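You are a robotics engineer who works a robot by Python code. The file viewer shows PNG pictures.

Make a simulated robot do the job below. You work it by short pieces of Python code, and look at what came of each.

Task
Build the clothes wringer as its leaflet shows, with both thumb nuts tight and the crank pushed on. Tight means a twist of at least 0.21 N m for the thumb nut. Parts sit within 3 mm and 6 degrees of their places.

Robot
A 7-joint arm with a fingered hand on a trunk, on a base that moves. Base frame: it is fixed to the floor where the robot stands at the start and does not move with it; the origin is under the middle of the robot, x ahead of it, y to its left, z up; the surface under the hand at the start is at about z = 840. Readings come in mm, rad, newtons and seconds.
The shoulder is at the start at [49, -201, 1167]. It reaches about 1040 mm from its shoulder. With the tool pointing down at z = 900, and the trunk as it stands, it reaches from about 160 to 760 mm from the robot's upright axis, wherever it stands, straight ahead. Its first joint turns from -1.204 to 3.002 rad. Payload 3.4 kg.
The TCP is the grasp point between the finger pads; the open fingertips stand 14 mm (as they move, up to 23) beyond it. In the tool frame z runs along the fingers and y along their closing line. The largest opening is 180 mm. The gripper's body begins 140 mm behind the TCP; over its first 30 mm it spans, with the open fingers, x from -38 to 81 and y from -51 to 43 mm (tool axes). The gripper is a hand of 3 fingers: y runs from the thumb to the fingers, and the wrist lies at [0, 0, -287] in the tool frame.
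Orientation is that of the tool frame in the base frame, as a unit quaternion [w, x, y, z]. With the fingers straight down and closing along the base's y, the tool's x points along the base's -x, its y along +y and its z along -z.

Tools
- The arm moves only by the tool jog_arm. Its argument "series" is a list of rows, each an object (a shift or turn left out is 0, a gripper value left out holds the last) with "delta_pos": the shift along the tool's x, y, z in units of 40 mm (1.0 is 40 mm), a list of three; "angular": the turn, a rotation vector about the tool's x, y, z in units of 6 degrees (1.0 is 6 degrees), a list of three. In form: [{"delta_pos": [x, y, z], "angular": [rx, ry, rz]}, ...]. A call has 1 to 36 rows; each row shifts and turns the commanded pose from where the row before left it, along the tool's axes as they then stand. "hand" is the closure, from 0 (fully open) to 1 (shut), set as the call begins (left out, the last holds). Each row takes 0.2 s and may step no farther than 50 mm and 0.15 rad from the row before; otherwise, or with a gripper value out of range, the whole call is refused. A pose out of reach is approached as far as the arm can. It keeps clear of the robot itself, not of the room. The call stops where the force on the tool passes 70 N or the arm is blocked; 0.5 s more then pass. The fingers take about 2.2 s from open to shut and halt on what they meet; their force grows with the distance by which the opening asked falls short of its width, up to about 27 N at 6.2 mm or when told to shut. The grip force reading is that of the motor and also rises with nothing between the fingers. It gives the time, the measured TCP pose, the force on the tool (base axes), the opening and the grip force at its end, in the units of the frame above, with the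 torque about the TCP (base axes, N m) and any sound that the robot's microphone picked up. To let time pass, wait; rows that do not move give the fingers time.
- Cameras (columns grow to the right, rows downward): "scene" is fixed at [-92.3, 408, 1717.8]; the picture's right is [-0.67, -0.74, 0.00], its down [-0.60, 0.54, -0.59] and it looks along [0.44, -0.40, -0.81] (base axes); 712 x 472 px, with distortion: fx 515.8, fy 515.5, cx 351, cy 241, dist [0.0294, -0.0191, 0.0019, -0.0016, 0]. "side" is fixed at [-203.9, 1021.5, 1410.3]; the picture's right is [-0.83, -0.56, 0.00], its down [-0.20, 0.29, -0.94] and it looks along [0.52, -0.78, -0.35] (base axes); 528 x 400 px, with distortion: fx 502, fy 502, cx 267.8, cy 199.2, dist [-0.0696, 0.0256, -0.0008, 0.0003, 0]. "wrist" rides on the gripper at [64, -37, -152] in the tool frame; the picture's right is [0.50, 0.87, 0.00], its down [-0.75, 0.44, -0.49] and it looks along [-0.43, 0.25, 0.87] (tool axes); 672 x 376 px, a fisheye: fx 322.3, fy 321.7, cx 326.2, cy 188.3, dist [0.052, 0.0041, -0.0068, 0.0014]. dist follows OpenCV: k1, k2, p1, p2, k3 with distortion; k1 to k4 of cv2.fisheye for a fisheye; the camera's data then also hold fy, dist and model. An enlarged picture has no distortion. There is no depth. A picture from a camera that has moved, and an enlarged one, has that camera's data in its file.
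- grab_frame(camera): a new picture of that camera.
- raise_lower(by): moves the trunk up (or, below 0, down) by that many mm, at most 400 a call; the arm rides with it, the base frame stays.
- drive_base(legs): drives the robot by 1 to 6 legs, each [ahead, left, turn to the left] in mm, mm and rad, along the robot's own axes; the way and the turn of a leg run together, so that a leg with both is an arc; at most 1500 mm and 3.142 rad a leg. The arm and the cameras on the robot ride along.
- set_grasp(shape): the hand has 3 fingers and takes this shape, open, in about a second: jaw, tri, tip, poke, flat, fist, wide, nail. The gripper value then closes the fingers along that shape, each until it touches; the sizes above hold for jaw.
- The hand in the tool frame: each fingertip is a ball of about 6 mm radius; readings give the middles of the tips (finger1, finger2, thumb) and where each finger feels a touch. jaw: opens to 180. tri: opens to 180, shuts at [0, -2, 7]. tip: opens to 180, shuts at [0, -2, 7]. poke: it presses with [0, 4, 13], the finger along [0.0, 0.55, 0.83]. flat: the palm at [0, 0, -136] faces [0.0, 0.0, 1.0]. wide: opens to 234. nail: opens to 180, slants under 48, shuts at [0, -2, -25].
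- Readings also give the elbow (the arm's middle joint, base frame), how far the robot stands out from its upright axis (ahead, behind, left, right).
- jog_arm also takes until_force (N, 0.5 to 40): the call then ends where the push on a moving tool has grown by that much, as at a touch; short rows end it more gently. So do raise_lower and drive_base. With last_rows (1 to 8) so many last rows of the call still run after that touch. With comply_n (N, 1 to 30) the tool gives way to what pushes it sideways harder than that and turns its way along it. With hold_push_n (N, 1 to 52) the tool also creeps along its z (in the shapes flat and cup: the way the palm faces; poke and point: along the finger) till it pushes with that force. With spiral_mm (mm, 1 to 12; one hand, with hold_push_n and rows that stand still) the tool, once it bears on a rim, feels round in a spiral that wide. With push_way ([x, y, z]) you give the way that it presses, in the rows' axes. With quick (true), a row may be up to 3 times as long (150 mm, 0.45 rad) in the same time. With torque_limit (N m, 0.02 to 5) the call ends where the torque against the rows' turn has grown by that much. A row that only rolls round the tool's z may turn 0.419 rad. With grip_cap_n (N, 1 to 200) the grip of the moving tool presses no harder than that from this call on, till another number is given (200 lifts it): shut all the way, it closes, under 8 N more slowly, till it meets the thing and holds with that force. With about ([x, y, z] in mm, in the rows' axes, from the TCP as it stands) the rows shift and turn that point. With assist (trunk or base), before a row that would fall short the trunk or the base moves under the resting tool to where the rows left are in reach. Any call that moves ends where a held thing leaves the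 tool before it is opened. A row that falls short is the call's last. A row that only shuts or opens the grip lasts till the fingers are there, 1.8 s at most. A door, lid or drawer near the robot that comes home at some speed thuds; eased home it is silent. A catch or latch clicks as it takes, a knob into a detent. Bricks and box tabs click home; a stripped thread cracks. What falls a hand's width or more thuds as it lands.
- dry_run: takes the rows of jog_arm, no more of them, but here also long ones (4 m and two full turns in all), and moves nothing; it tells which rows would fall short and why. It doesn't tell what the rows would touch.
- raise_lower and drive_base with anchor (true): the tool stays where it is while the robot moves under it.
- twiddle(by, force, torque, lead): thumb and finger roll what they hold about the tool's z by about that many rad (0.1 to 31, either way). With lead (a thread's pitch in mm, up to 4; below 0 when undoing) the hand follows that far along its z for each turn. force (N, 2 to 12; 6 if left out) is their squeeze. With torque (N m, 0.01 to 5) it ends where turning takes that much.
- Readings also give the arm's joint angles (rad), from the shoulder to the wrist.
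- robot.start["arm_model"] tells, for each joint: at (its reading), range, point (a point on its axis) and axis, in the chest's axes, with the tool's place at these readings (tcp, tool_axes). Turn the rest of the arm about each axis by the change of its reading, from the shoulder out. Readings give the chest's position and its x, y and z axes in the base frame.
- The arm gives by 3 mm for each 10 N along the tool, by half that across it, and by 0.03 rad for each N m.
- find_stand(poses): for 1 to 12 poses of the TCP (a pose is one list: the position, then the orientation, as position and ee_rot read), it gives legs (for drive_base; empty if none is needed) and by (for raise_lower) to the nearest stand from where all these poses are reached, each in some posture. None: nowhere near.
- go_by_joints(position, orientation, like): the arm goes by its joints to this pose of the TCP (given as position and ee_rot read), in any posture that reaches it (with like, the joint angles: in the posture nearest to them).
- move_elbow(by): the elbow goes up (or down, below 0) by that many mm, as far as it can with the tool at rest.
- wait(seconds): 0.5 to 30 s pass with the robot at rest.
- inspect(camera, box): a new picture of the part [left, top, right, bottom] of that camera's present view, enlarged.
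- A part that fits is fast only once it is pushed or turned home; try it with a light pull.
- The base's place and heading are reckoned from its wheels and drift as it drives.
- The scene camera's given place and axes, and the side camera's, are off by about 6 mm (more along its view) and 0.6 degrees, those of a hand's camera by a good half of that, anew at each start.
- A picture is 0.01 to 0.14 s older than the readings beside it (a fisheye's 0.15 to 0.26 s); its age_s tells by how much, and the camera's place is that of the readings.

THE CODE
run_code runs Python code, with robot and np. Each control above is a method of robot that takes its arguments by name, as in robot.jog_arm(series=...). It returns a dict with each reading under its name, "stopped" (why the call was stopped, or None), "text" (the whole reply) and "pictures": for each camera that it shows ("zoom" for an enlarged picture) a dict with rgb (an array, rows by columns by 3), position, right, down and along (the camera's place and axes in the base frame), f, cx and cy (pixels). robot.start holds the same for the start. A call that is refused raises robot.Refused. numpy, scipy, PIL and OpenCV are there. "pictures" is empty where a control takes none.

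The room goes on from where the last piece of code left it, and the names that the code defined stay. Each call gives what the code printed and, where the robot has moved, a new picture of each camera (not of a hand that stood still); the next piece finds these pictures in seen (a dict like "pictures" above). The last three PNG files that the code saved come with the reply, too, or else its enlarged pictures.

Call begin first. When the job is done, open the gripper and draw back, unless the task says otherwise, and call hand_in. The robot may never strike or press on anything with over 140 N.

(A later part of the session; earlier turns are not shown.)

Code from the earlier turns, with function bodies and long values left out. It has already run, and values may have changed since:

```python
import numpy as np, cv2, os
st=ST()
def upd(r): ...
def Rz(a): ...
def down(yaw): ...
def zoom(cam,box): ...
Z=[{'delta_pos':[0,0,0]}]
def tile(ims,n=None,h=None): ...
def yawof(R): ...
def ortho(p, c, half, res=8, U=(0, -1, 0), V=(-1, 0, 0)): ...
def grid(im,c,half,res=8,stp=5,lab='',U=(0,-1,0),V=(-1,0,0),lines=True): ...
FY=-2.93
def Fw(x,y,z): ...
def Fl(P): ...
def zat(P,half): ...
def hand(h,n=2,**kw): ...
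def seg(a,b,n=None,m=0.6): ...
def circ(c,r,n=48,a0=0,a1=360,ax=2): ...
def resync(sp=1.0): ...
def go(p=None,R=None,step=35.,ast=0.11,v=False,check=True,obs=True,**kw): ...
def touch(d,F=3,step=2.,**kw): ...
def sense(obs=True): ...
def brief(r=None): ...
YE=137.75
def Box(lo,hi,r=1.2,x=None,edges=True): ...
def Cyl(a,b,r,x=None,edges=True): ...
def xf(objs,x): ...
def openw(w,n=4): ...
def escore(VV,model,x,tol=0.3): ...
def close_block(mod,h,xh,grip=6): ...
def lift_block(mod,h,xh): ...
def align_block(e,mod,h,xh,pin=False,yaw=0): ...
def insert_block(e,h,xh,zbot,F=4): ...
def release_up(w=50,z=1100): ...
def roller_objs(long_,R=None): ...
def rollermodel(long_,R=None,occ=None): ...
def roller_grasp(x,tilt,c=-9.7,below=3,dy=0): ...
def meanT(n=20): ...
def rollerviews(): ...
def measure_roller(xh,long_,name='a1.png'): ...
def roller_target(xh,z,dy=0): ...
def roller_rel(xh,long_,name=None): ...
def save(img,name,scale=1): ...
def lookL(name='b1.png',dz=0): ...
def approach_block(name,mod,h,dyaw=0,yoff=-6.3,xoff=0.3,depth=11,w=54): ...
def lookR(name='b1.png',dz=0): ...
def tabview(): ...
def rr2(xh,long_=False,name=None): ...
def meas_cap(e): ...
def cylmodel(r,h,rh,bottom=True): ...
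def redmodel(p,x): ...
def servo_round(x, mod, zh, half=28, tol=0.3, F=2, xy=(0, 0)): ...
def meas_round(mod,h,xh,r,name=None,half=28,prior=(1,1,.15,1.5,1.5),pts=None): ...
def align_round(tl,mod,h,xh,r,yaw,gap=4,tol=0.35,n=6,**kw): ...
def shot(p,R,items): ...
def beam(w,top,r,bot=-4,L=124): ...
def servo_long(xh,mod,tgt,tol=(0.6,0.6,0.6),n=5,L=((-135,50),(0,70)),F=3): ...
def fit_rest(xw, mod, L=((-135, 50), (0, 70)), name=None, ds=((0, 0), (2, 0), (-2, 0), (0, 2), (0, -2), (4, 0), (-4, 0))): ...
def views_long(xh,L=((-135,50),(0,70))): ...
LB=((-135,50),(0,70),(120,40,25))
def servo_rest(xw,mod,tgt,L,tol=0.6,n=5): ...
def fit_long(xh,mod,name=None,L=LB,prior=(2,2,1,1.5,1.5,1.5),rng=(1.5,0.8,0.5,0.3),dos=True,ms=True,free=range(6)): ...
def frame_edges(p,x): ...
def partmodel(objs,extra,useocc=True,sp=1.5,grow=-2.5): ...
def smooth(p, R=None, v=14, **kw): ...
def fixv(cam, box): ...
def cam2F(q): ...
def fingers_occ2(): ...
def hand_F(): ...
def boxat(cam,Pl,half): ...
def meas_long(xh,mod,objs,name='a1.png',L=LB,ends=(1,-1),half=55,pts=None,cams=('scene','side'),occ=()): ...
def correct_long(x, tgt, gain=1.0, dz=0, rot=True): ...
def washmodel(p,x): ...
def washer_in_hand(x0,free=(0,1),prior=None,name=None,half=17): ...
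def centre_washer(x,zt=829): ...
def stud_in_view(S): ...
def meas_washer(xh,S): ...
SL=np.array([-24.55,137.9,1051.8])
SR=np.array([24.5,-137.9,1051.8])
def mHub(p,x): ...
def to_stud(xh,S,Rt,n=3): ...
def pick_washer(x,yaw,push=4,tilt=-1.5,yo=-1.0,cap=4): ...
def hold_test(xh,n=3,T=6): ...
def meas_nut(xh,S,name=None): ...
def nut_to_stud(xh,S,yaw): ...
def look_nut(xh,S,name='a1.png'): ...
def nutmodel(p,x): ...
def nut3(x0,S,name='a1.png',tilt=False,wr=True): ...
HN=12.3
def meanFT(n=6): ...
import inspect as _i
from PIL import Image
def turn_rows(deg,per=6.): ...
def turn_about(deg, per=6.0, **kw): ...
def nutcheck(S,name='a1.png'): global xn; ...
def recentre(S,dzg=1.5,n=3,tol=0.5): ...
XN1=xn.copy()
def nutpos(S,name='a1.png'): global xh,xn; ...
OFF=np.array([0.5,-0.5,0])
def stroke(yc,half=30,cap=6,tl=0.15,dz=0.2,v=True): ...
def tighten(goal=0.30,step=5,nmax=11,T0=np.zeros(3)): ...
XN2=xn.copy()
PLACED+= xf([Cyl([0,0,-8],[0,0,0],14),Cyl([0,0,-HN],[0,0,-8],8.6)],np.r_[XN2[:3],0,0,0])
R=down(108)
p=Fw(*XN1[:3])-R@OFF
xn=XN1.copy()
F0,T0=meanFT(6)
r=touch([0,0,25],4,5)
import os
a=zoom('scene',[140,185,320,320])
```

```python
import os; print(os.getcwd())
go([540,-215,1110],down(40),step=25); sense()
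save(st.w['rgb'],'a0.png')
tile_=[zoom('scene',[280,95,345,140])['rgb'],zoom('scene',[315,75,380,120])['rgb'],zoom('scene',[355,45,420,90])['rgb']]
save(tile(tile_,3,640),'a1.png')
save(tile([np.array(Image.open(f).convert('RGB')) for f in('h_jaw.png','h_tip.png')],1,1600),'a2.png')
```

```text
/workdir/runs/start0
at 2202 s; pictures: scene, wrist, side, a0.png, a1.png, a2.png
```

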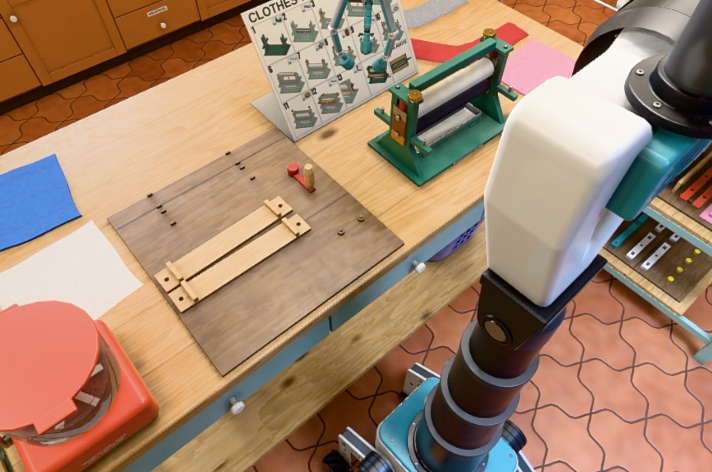

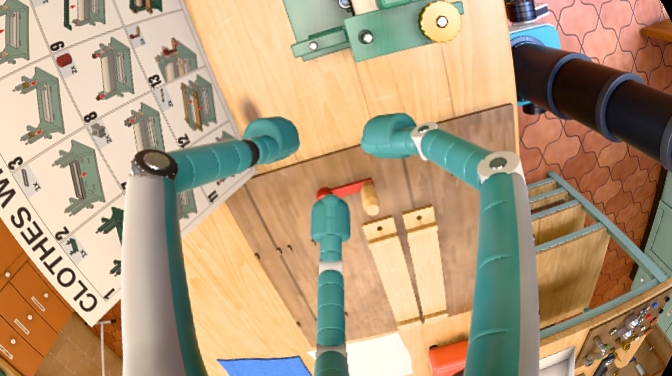

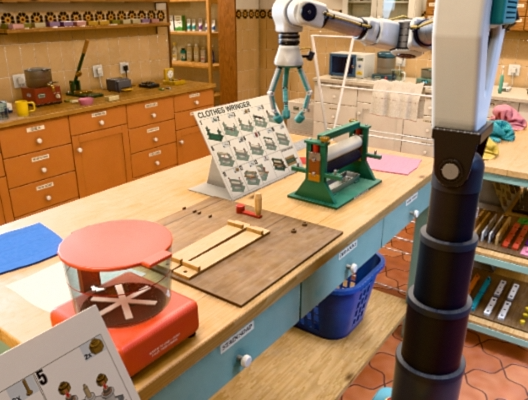

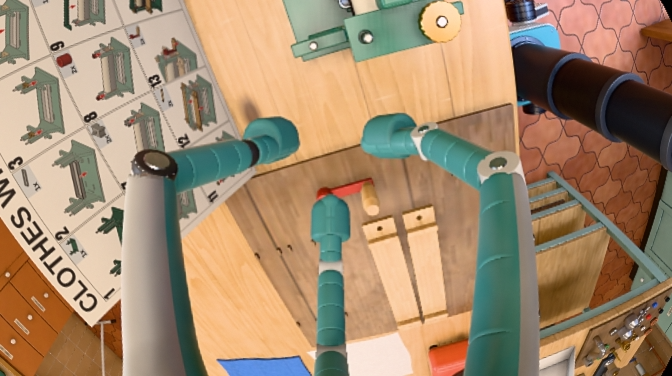

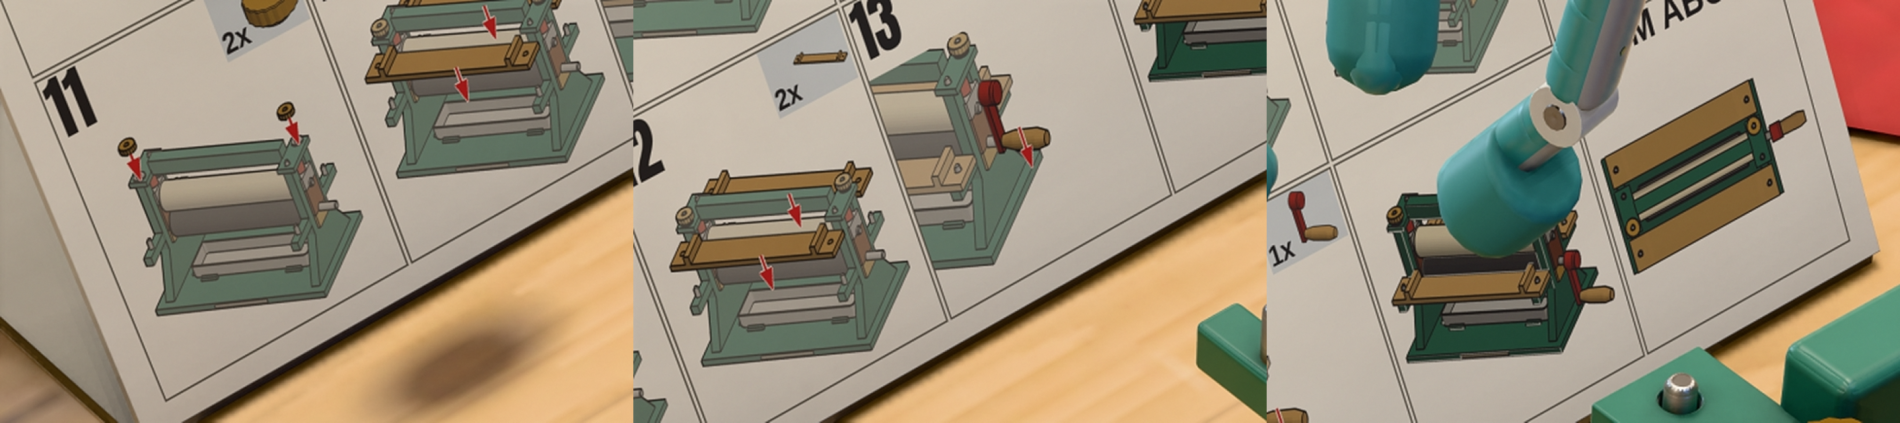

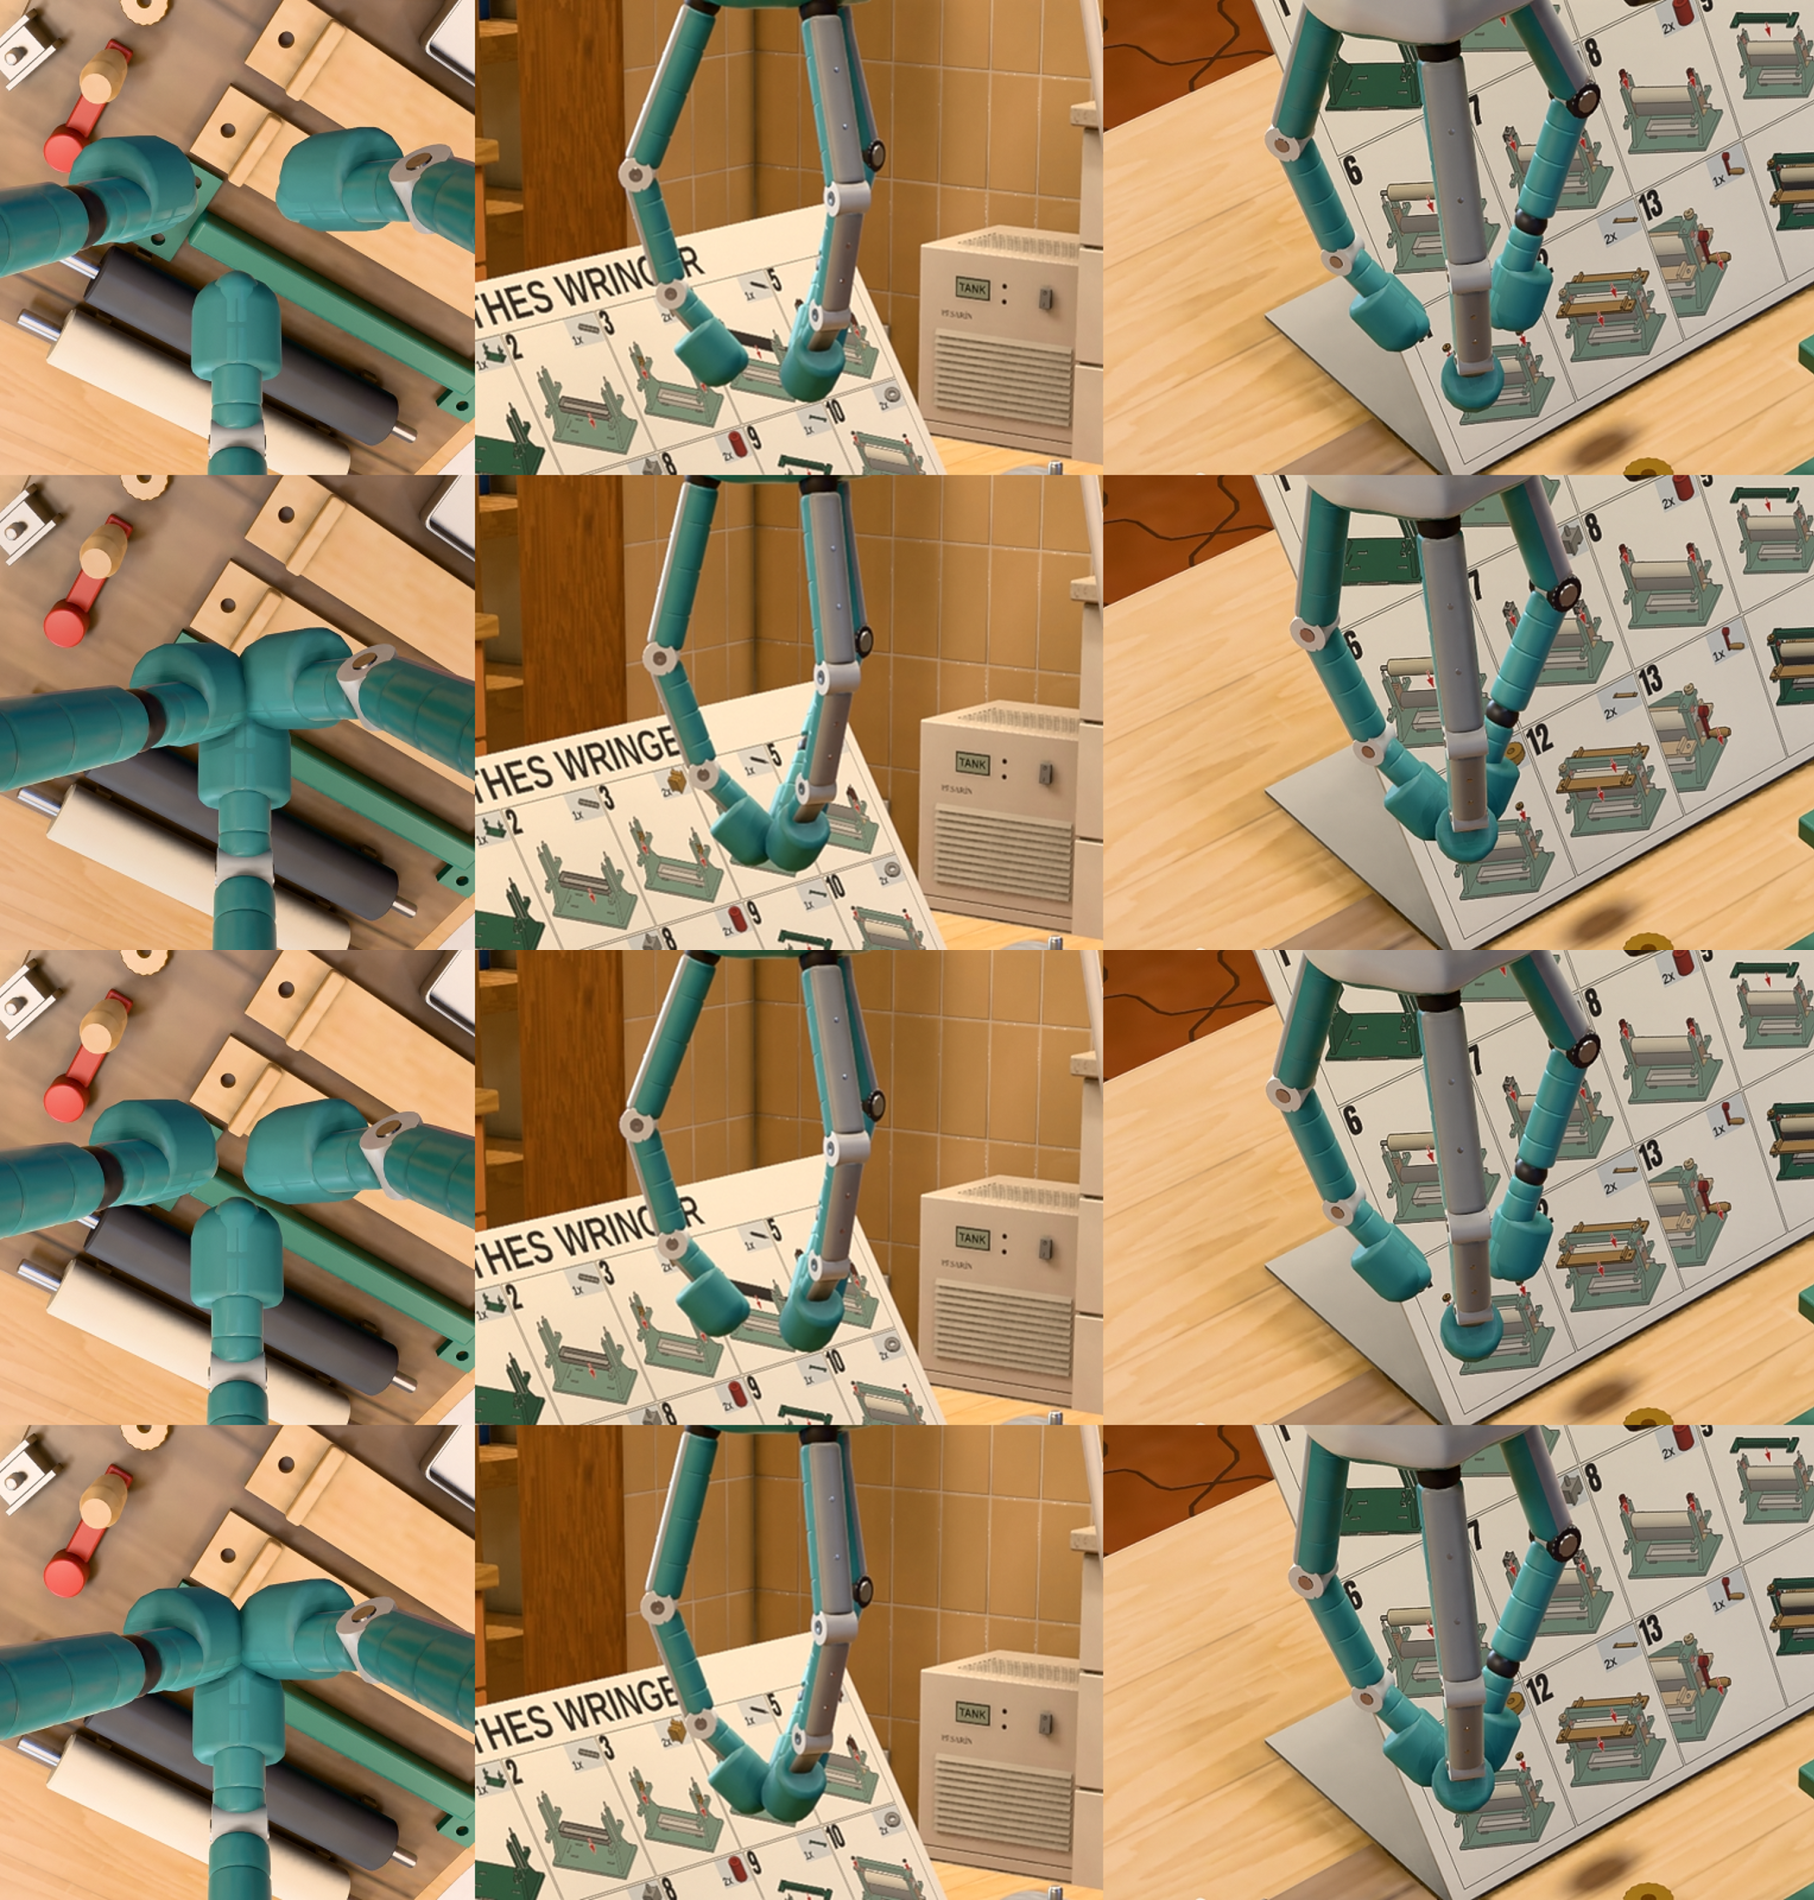

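```python
go([520,-60,1080],down(-20),step=25); go([505,120,1020],down(-92),step=25); openw(120,5)
go([505,166,940],step=20); brief(); print(st.r['joint angles'],st.r['elbow'])
sense(); 
A=[zat([510,30,857],75),zat([515,166,857],100),zat([515,300,857],75)]
save(tile([q['rgb'] for q in A],2,900),'a1.png')
```

```text
t 2210.8 pos [506.5, 166.2, 940.3] cp [506.1  166.14 940.22] yaw -91.9 z [0.0, 0.0, -1.0] F [-0.5, -0.2, -1.1] T [0.0, -0.03, 0.01] w 119.0 g 0.0 stop  {}
[1.056, 0.003, -1.452, 1.471, 1.042, -1.625, 1.456] [354.8, -170.5, 1226.5]
at 2211 s; pictures: scene, wrist, side, a1.png
```

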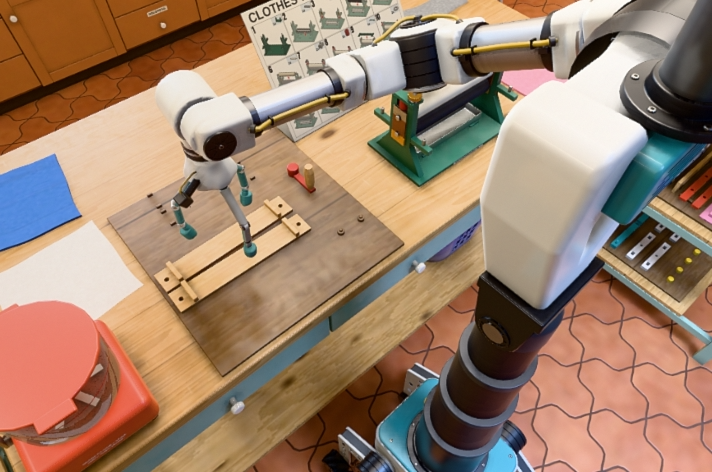

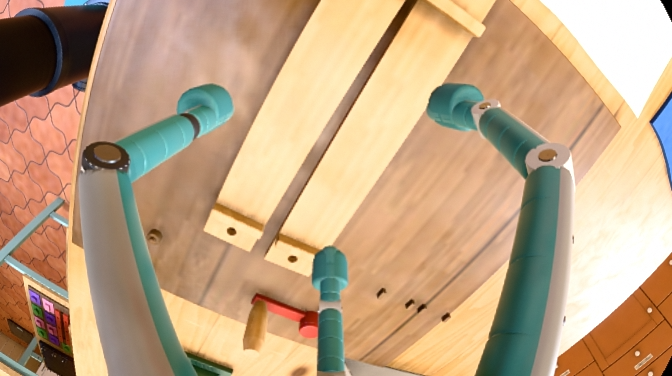

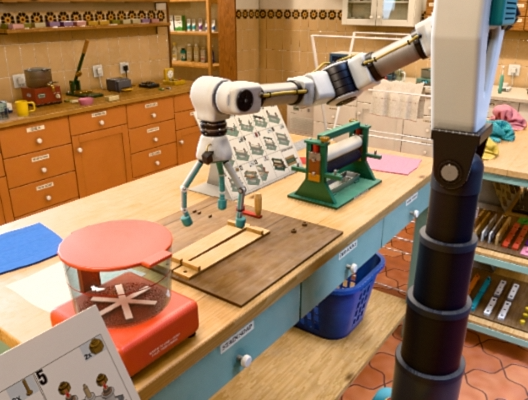

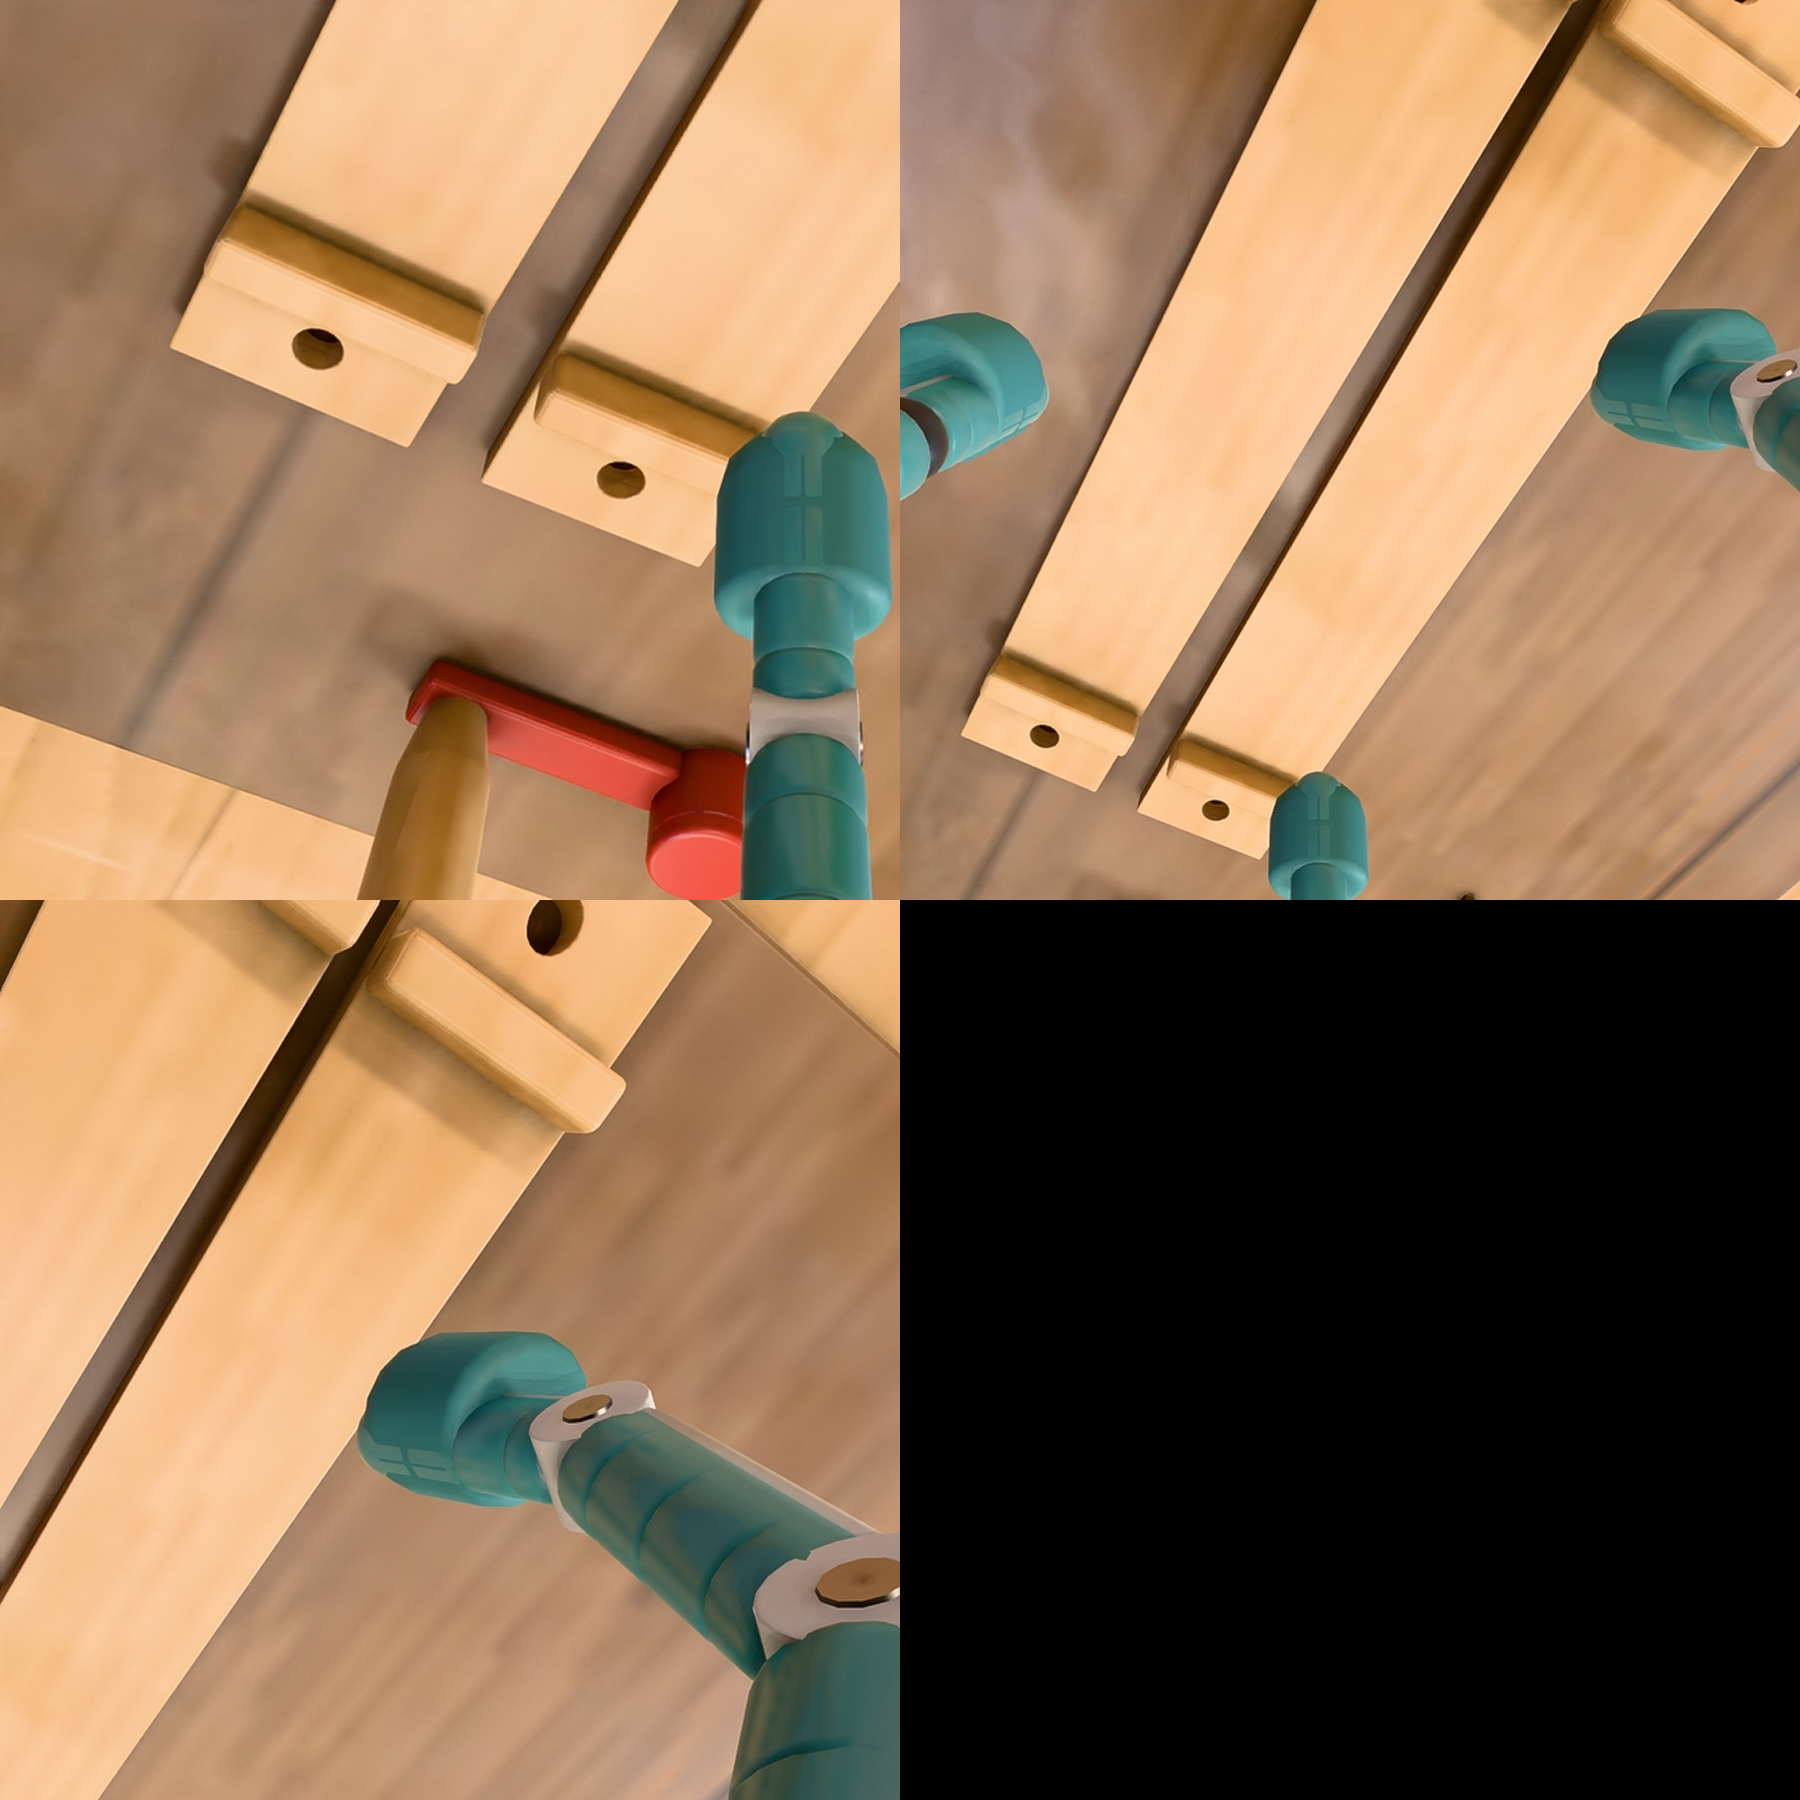

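```python
c=[508,35,857.5]; im=grid(ortho(A[0],c,(40,70),res=8),c,(40,70),res=8)
c2=[545,285,857.5]; im2=grid(ortho(A[2],c2,(40,70),res=8),c2,(40,70),res=8)
c3=[508,35,867.5]; im3=grid(ortho(A[0],c3,(40,70),res=8),c3,(40,70),res=8)
save(np.hstack([im,im3,im2]),'a1.png')
```

```text
at 2211 s; pictures: a1.png
```

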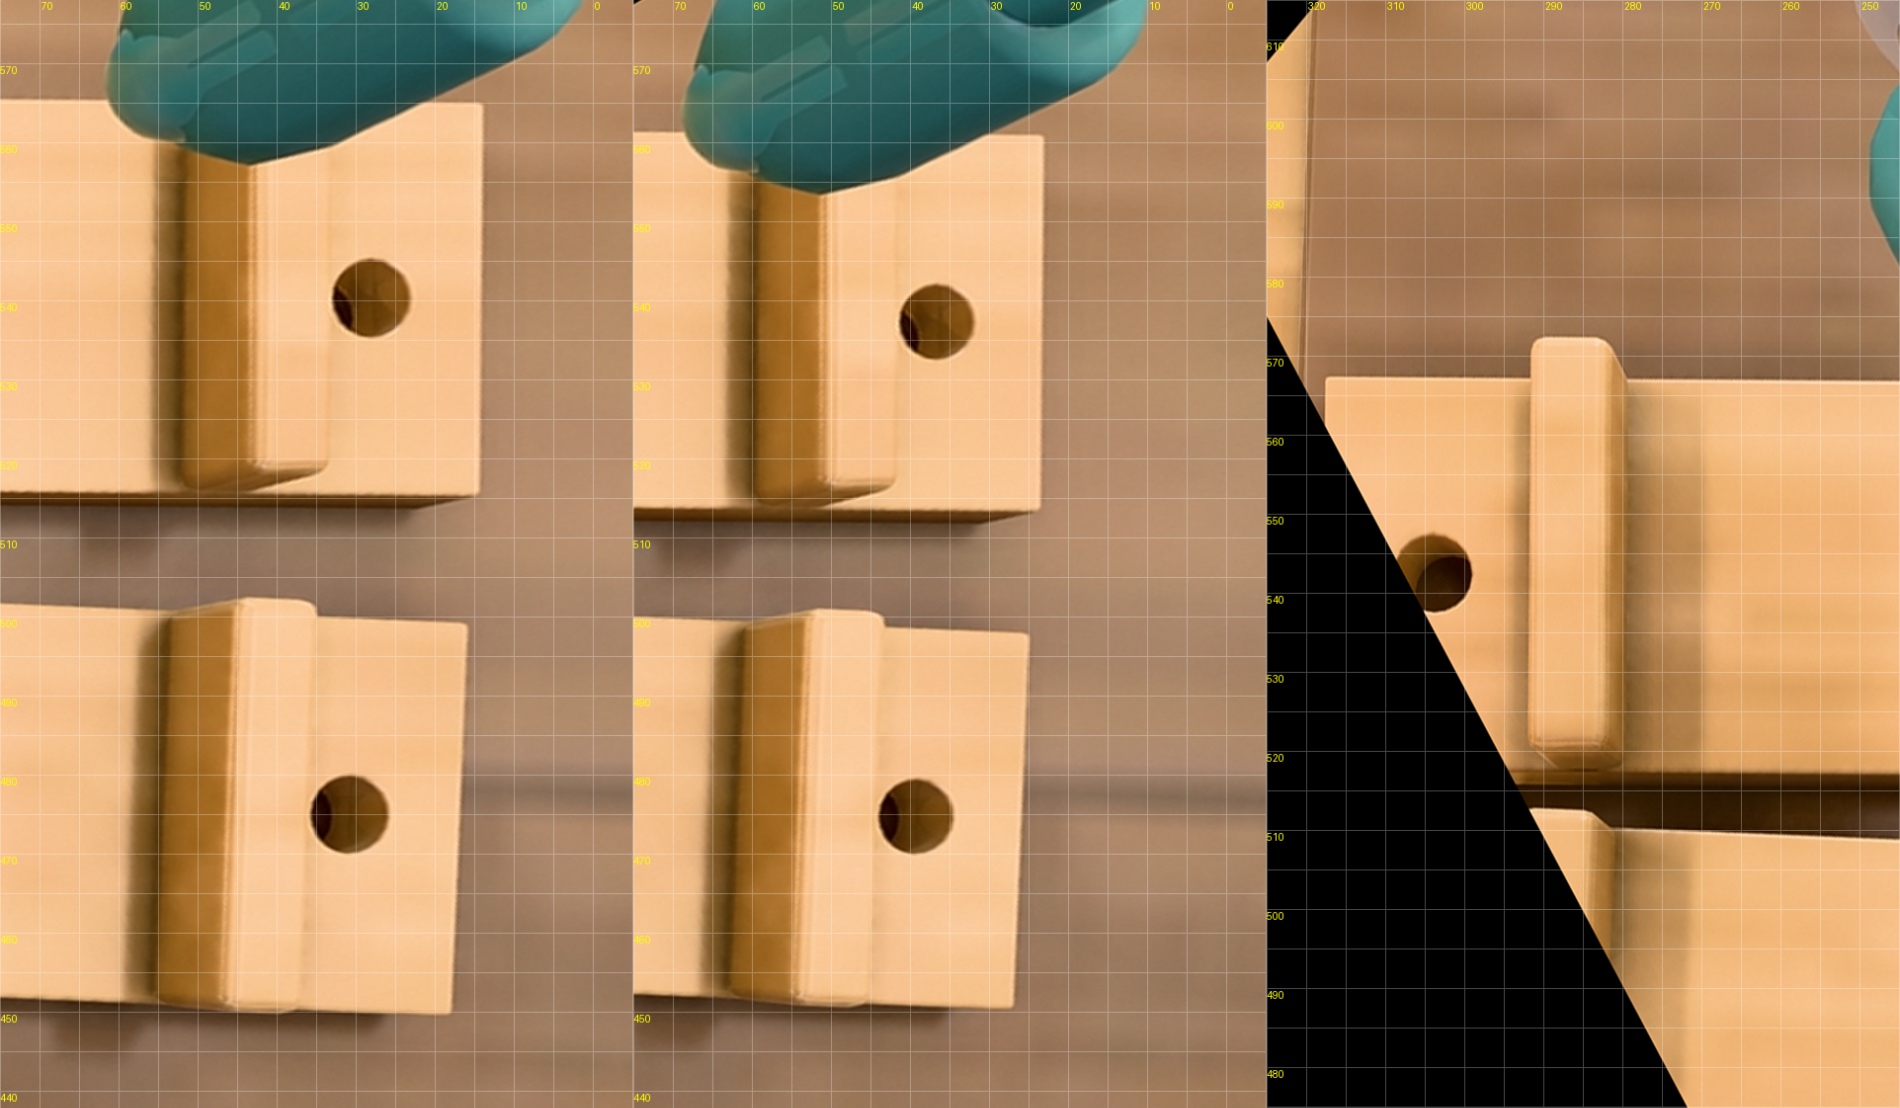

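```python
BW=24.75; BL=151.6
oBoard=[Box([-BW,-BL,-10],[BW,BL,0],r=0.05)]+[Box([-BW,e*114,-2],[BW,e*123.4,11],r=1.5) for e in(1,-1)]
oBoard[1]['lo'][2]=0; oBoard[2]['lo'][2]=0
exB=np.vstack([circ([0,e*YE,0],4.9,70) for e in(1,-1)]+[seg((-BW,e*BL,0),(BW,e*BL,0)) for e in(1,-1)]+[seg((s*BW,-112,0),(s*BW,112,0),n=110) for s in(1,-1)]+[seg((s*BW,e*125,0),(s*BW,e*BL,0)) for s in(1,-1) for e in(1,-1)])
oB0=[dict(o,e=False) for o in oBoard]
mBoard=partmodel(oB0,exB)
LBd=((-135,45),(0,90),(110,60))
xb,xBk=fit_rest(np.array([541.3,166,857.5,-0.44,0,0]),mBoard,L=LBd,name='a1.png',ds=((0,0),(1,0),(0,1),(0,-1)))
xb,xFr=fit_rest(np.array([480.3,168.5,857.5,-2.2,0,0]),mBoard,L=LBd,name='a2.png',ds=((0,0),(1,0),(0,1),(0,-1)))
openw(20,6); go([xFr[0],xFr[1],890],step=15); r=touch([0,0,-22],2.5,1.5); brief(); print(meanFT(2))
```

```text
rest [ -1.06  34.53 -83.17  91.48  -0.     0.29] [541.52 165.89 857.5   -0.46   0.     0.  ] score 5.2 in 0.97
rest [ -1.53 -26.2  -82.9   89.54  -0.01   0.3 ] [480.85 168.46 857.5   -2.4    0.     0.  ] score 4.9 in 1.00
t 2219.8 pos [480.9, 167.6, 872.6] cp [479.91 168.19 872.6 ] yaw -91.9 z [0.006, -0.0, -1.0] F [0.2, -0.5, 0.6] T [0.01, -0.02, -0.01] w 20.1 g 0.0 stop stopped in row 14: the force on the tool changed by as much  {}
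(array([-0.2 , -0.02, -0.15]), array([ 0.02,  0.  , -0.03]))
at 2221 s; pictures: scene, wrist, side, a1.png, a2.png
```

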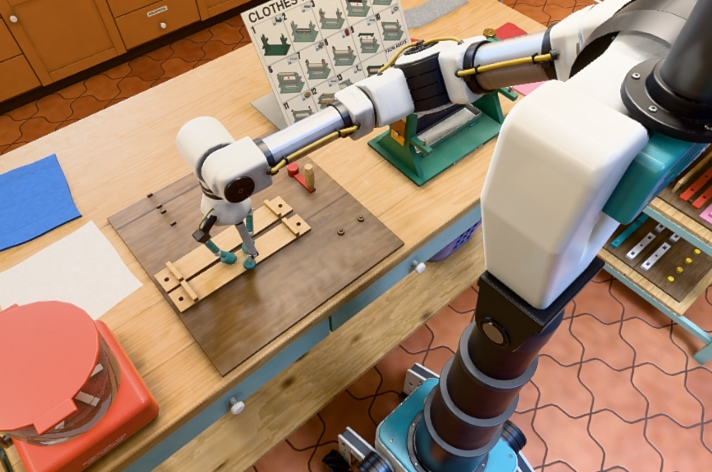

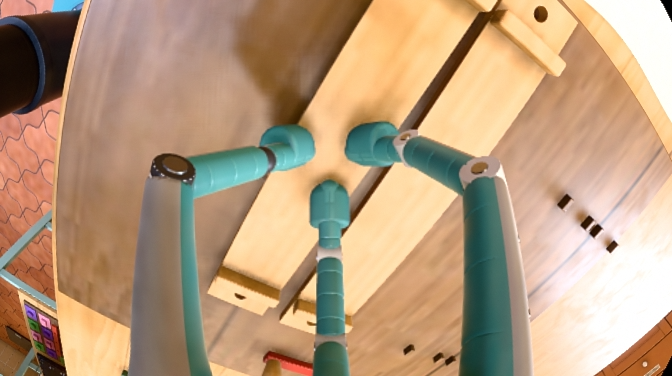

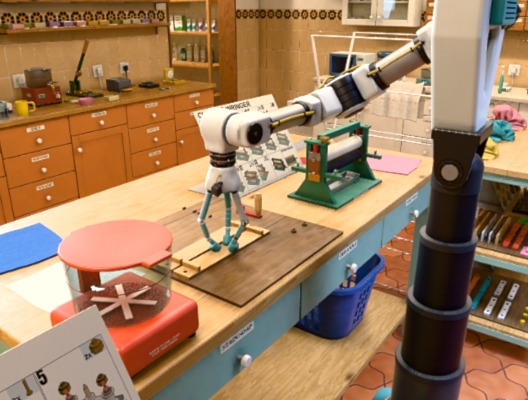

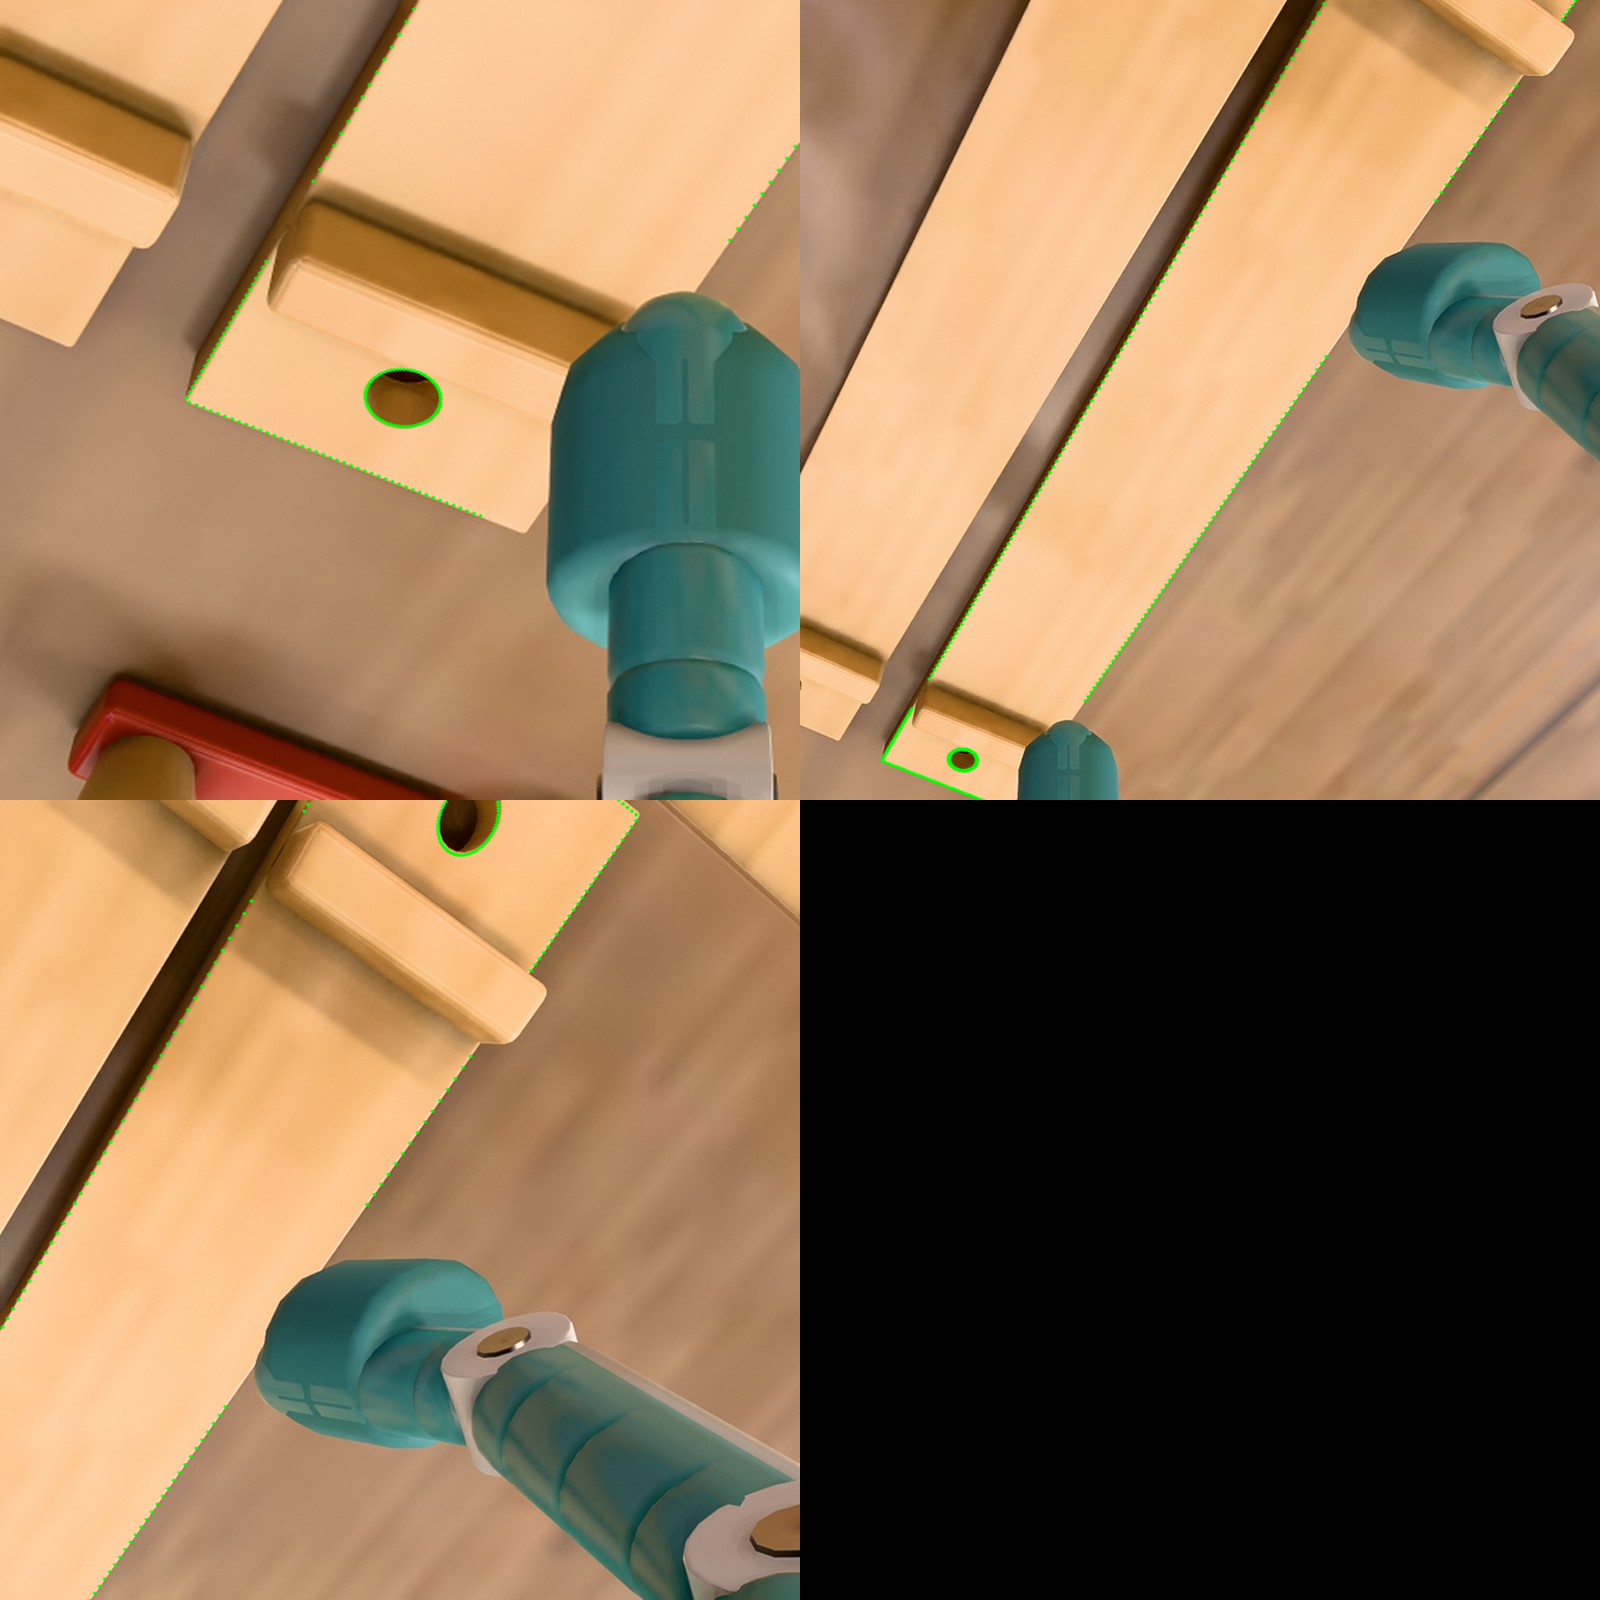

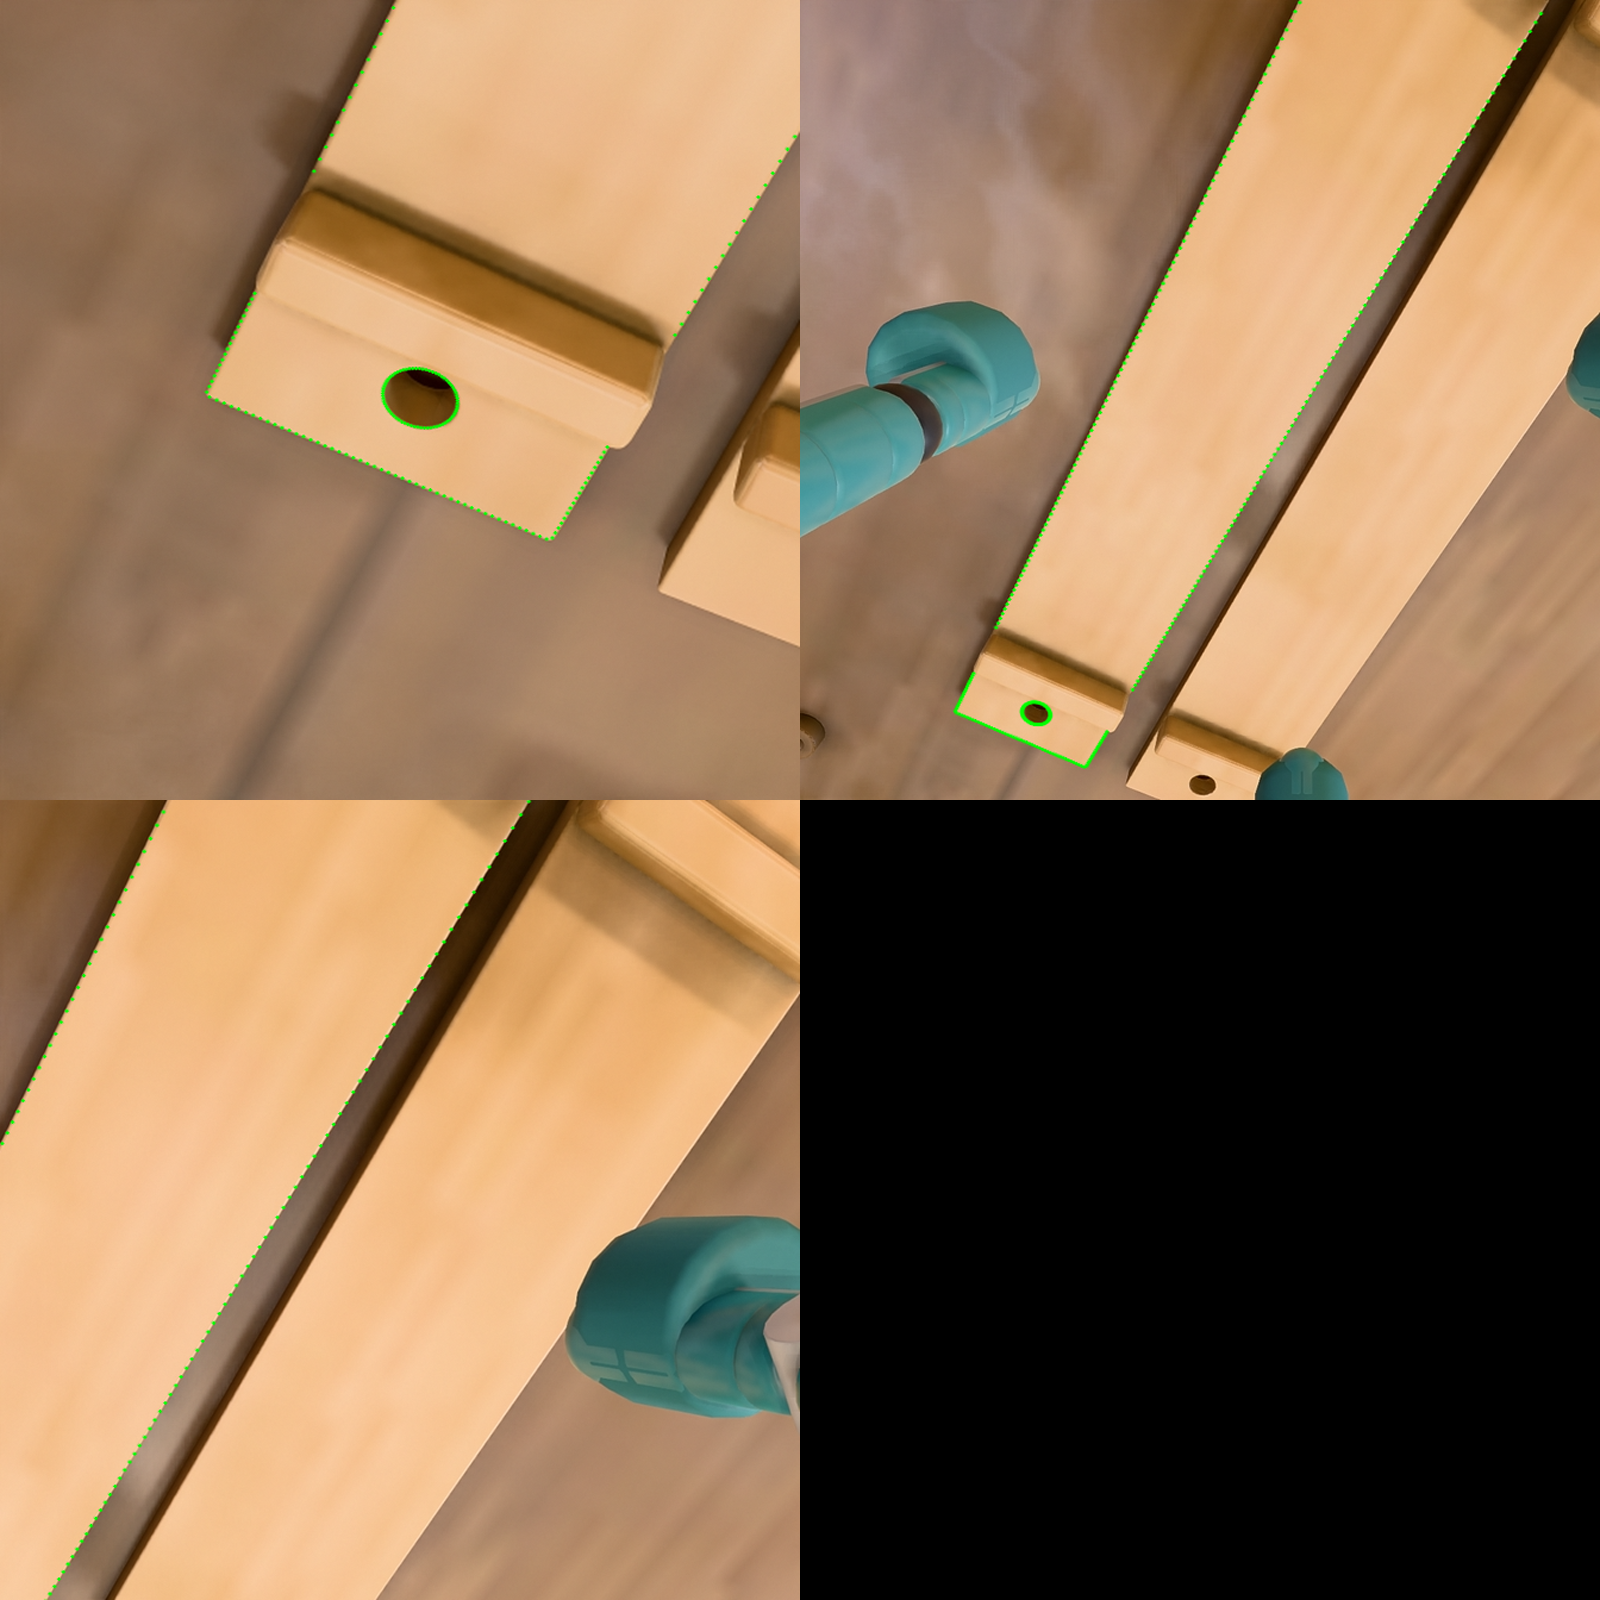

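```python
upd(robot.jog_arm(series=Z*4,hold_push_n=5)); brief()
d=np.array([-34,0,0.]); rows=[{'delta_pos':(st.cR.T@d/14/40).tolist()}]*14
upd(robot.jog_arm(series=rows,hold_push_n=5)); brief(); print(meanFT(1))
resync(); go(st.cp+[0,0,35],step=10); brief()
xw=xFr.copy(); xw[0]-=30
xb,xFr=fit_rest(xw,mBoard,L=((-135,45),(0,90)),name='a1.png',ds=((0,0),(2,0),(0,4),(0,-4),(0,8),(0,-8),(0,12)))
```

```text
t 2221.8 pos [481.0, 167.9, 872.2] cp [479.91 168.19 872.6 ] yaw -91.9 z [0.007, 0.001, -1.0] F [-0.01, -0.75, 4.07] T [-0.01, -0.05, -0.02] w 20.6 g 0.0 stop  {'touch': [[14.5, 7.3, 14.8], [-14.7, 8.3, 14.5], [0.0, -17.6, 14.2]]}
t 2225.1 pos [449.1, 170.6, 871.6] cp [479.91 168.19 872.6 ] yaw -91.9 z [0.009, 0.006, -1.0] F [1.5, -1.0, 6.9] T [0.01, -0.11, 0.01] w 21.5 g 0.1 stop  {'touch': [[13.8, 7.6, 12.8], [-14.5, 6.7, 14.1], None]}
(array([ 1.28, -0.57,  6.39]), array([-0.1 , -0.05, -0.01]))
t 2227.4 pos [447.5, 167.4, 903.9] cp [447.76 168.01 904.51] yaw -91.9 z [0.003, -0.0, -1.0] F [0.4, 0.4, -0.3] T [-0.01, 0.03, 0.06] w 21.1 g 0.0 stop  {}
rest [ -2.8   12.9  -46.76  89.12  -0.05   0.24] [461.06 170.49 857.55  -2.84   0.     0.  ] score 1.9 in 0.87
at 2228 s; pictures: scene, wrist, side, a1.png
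```

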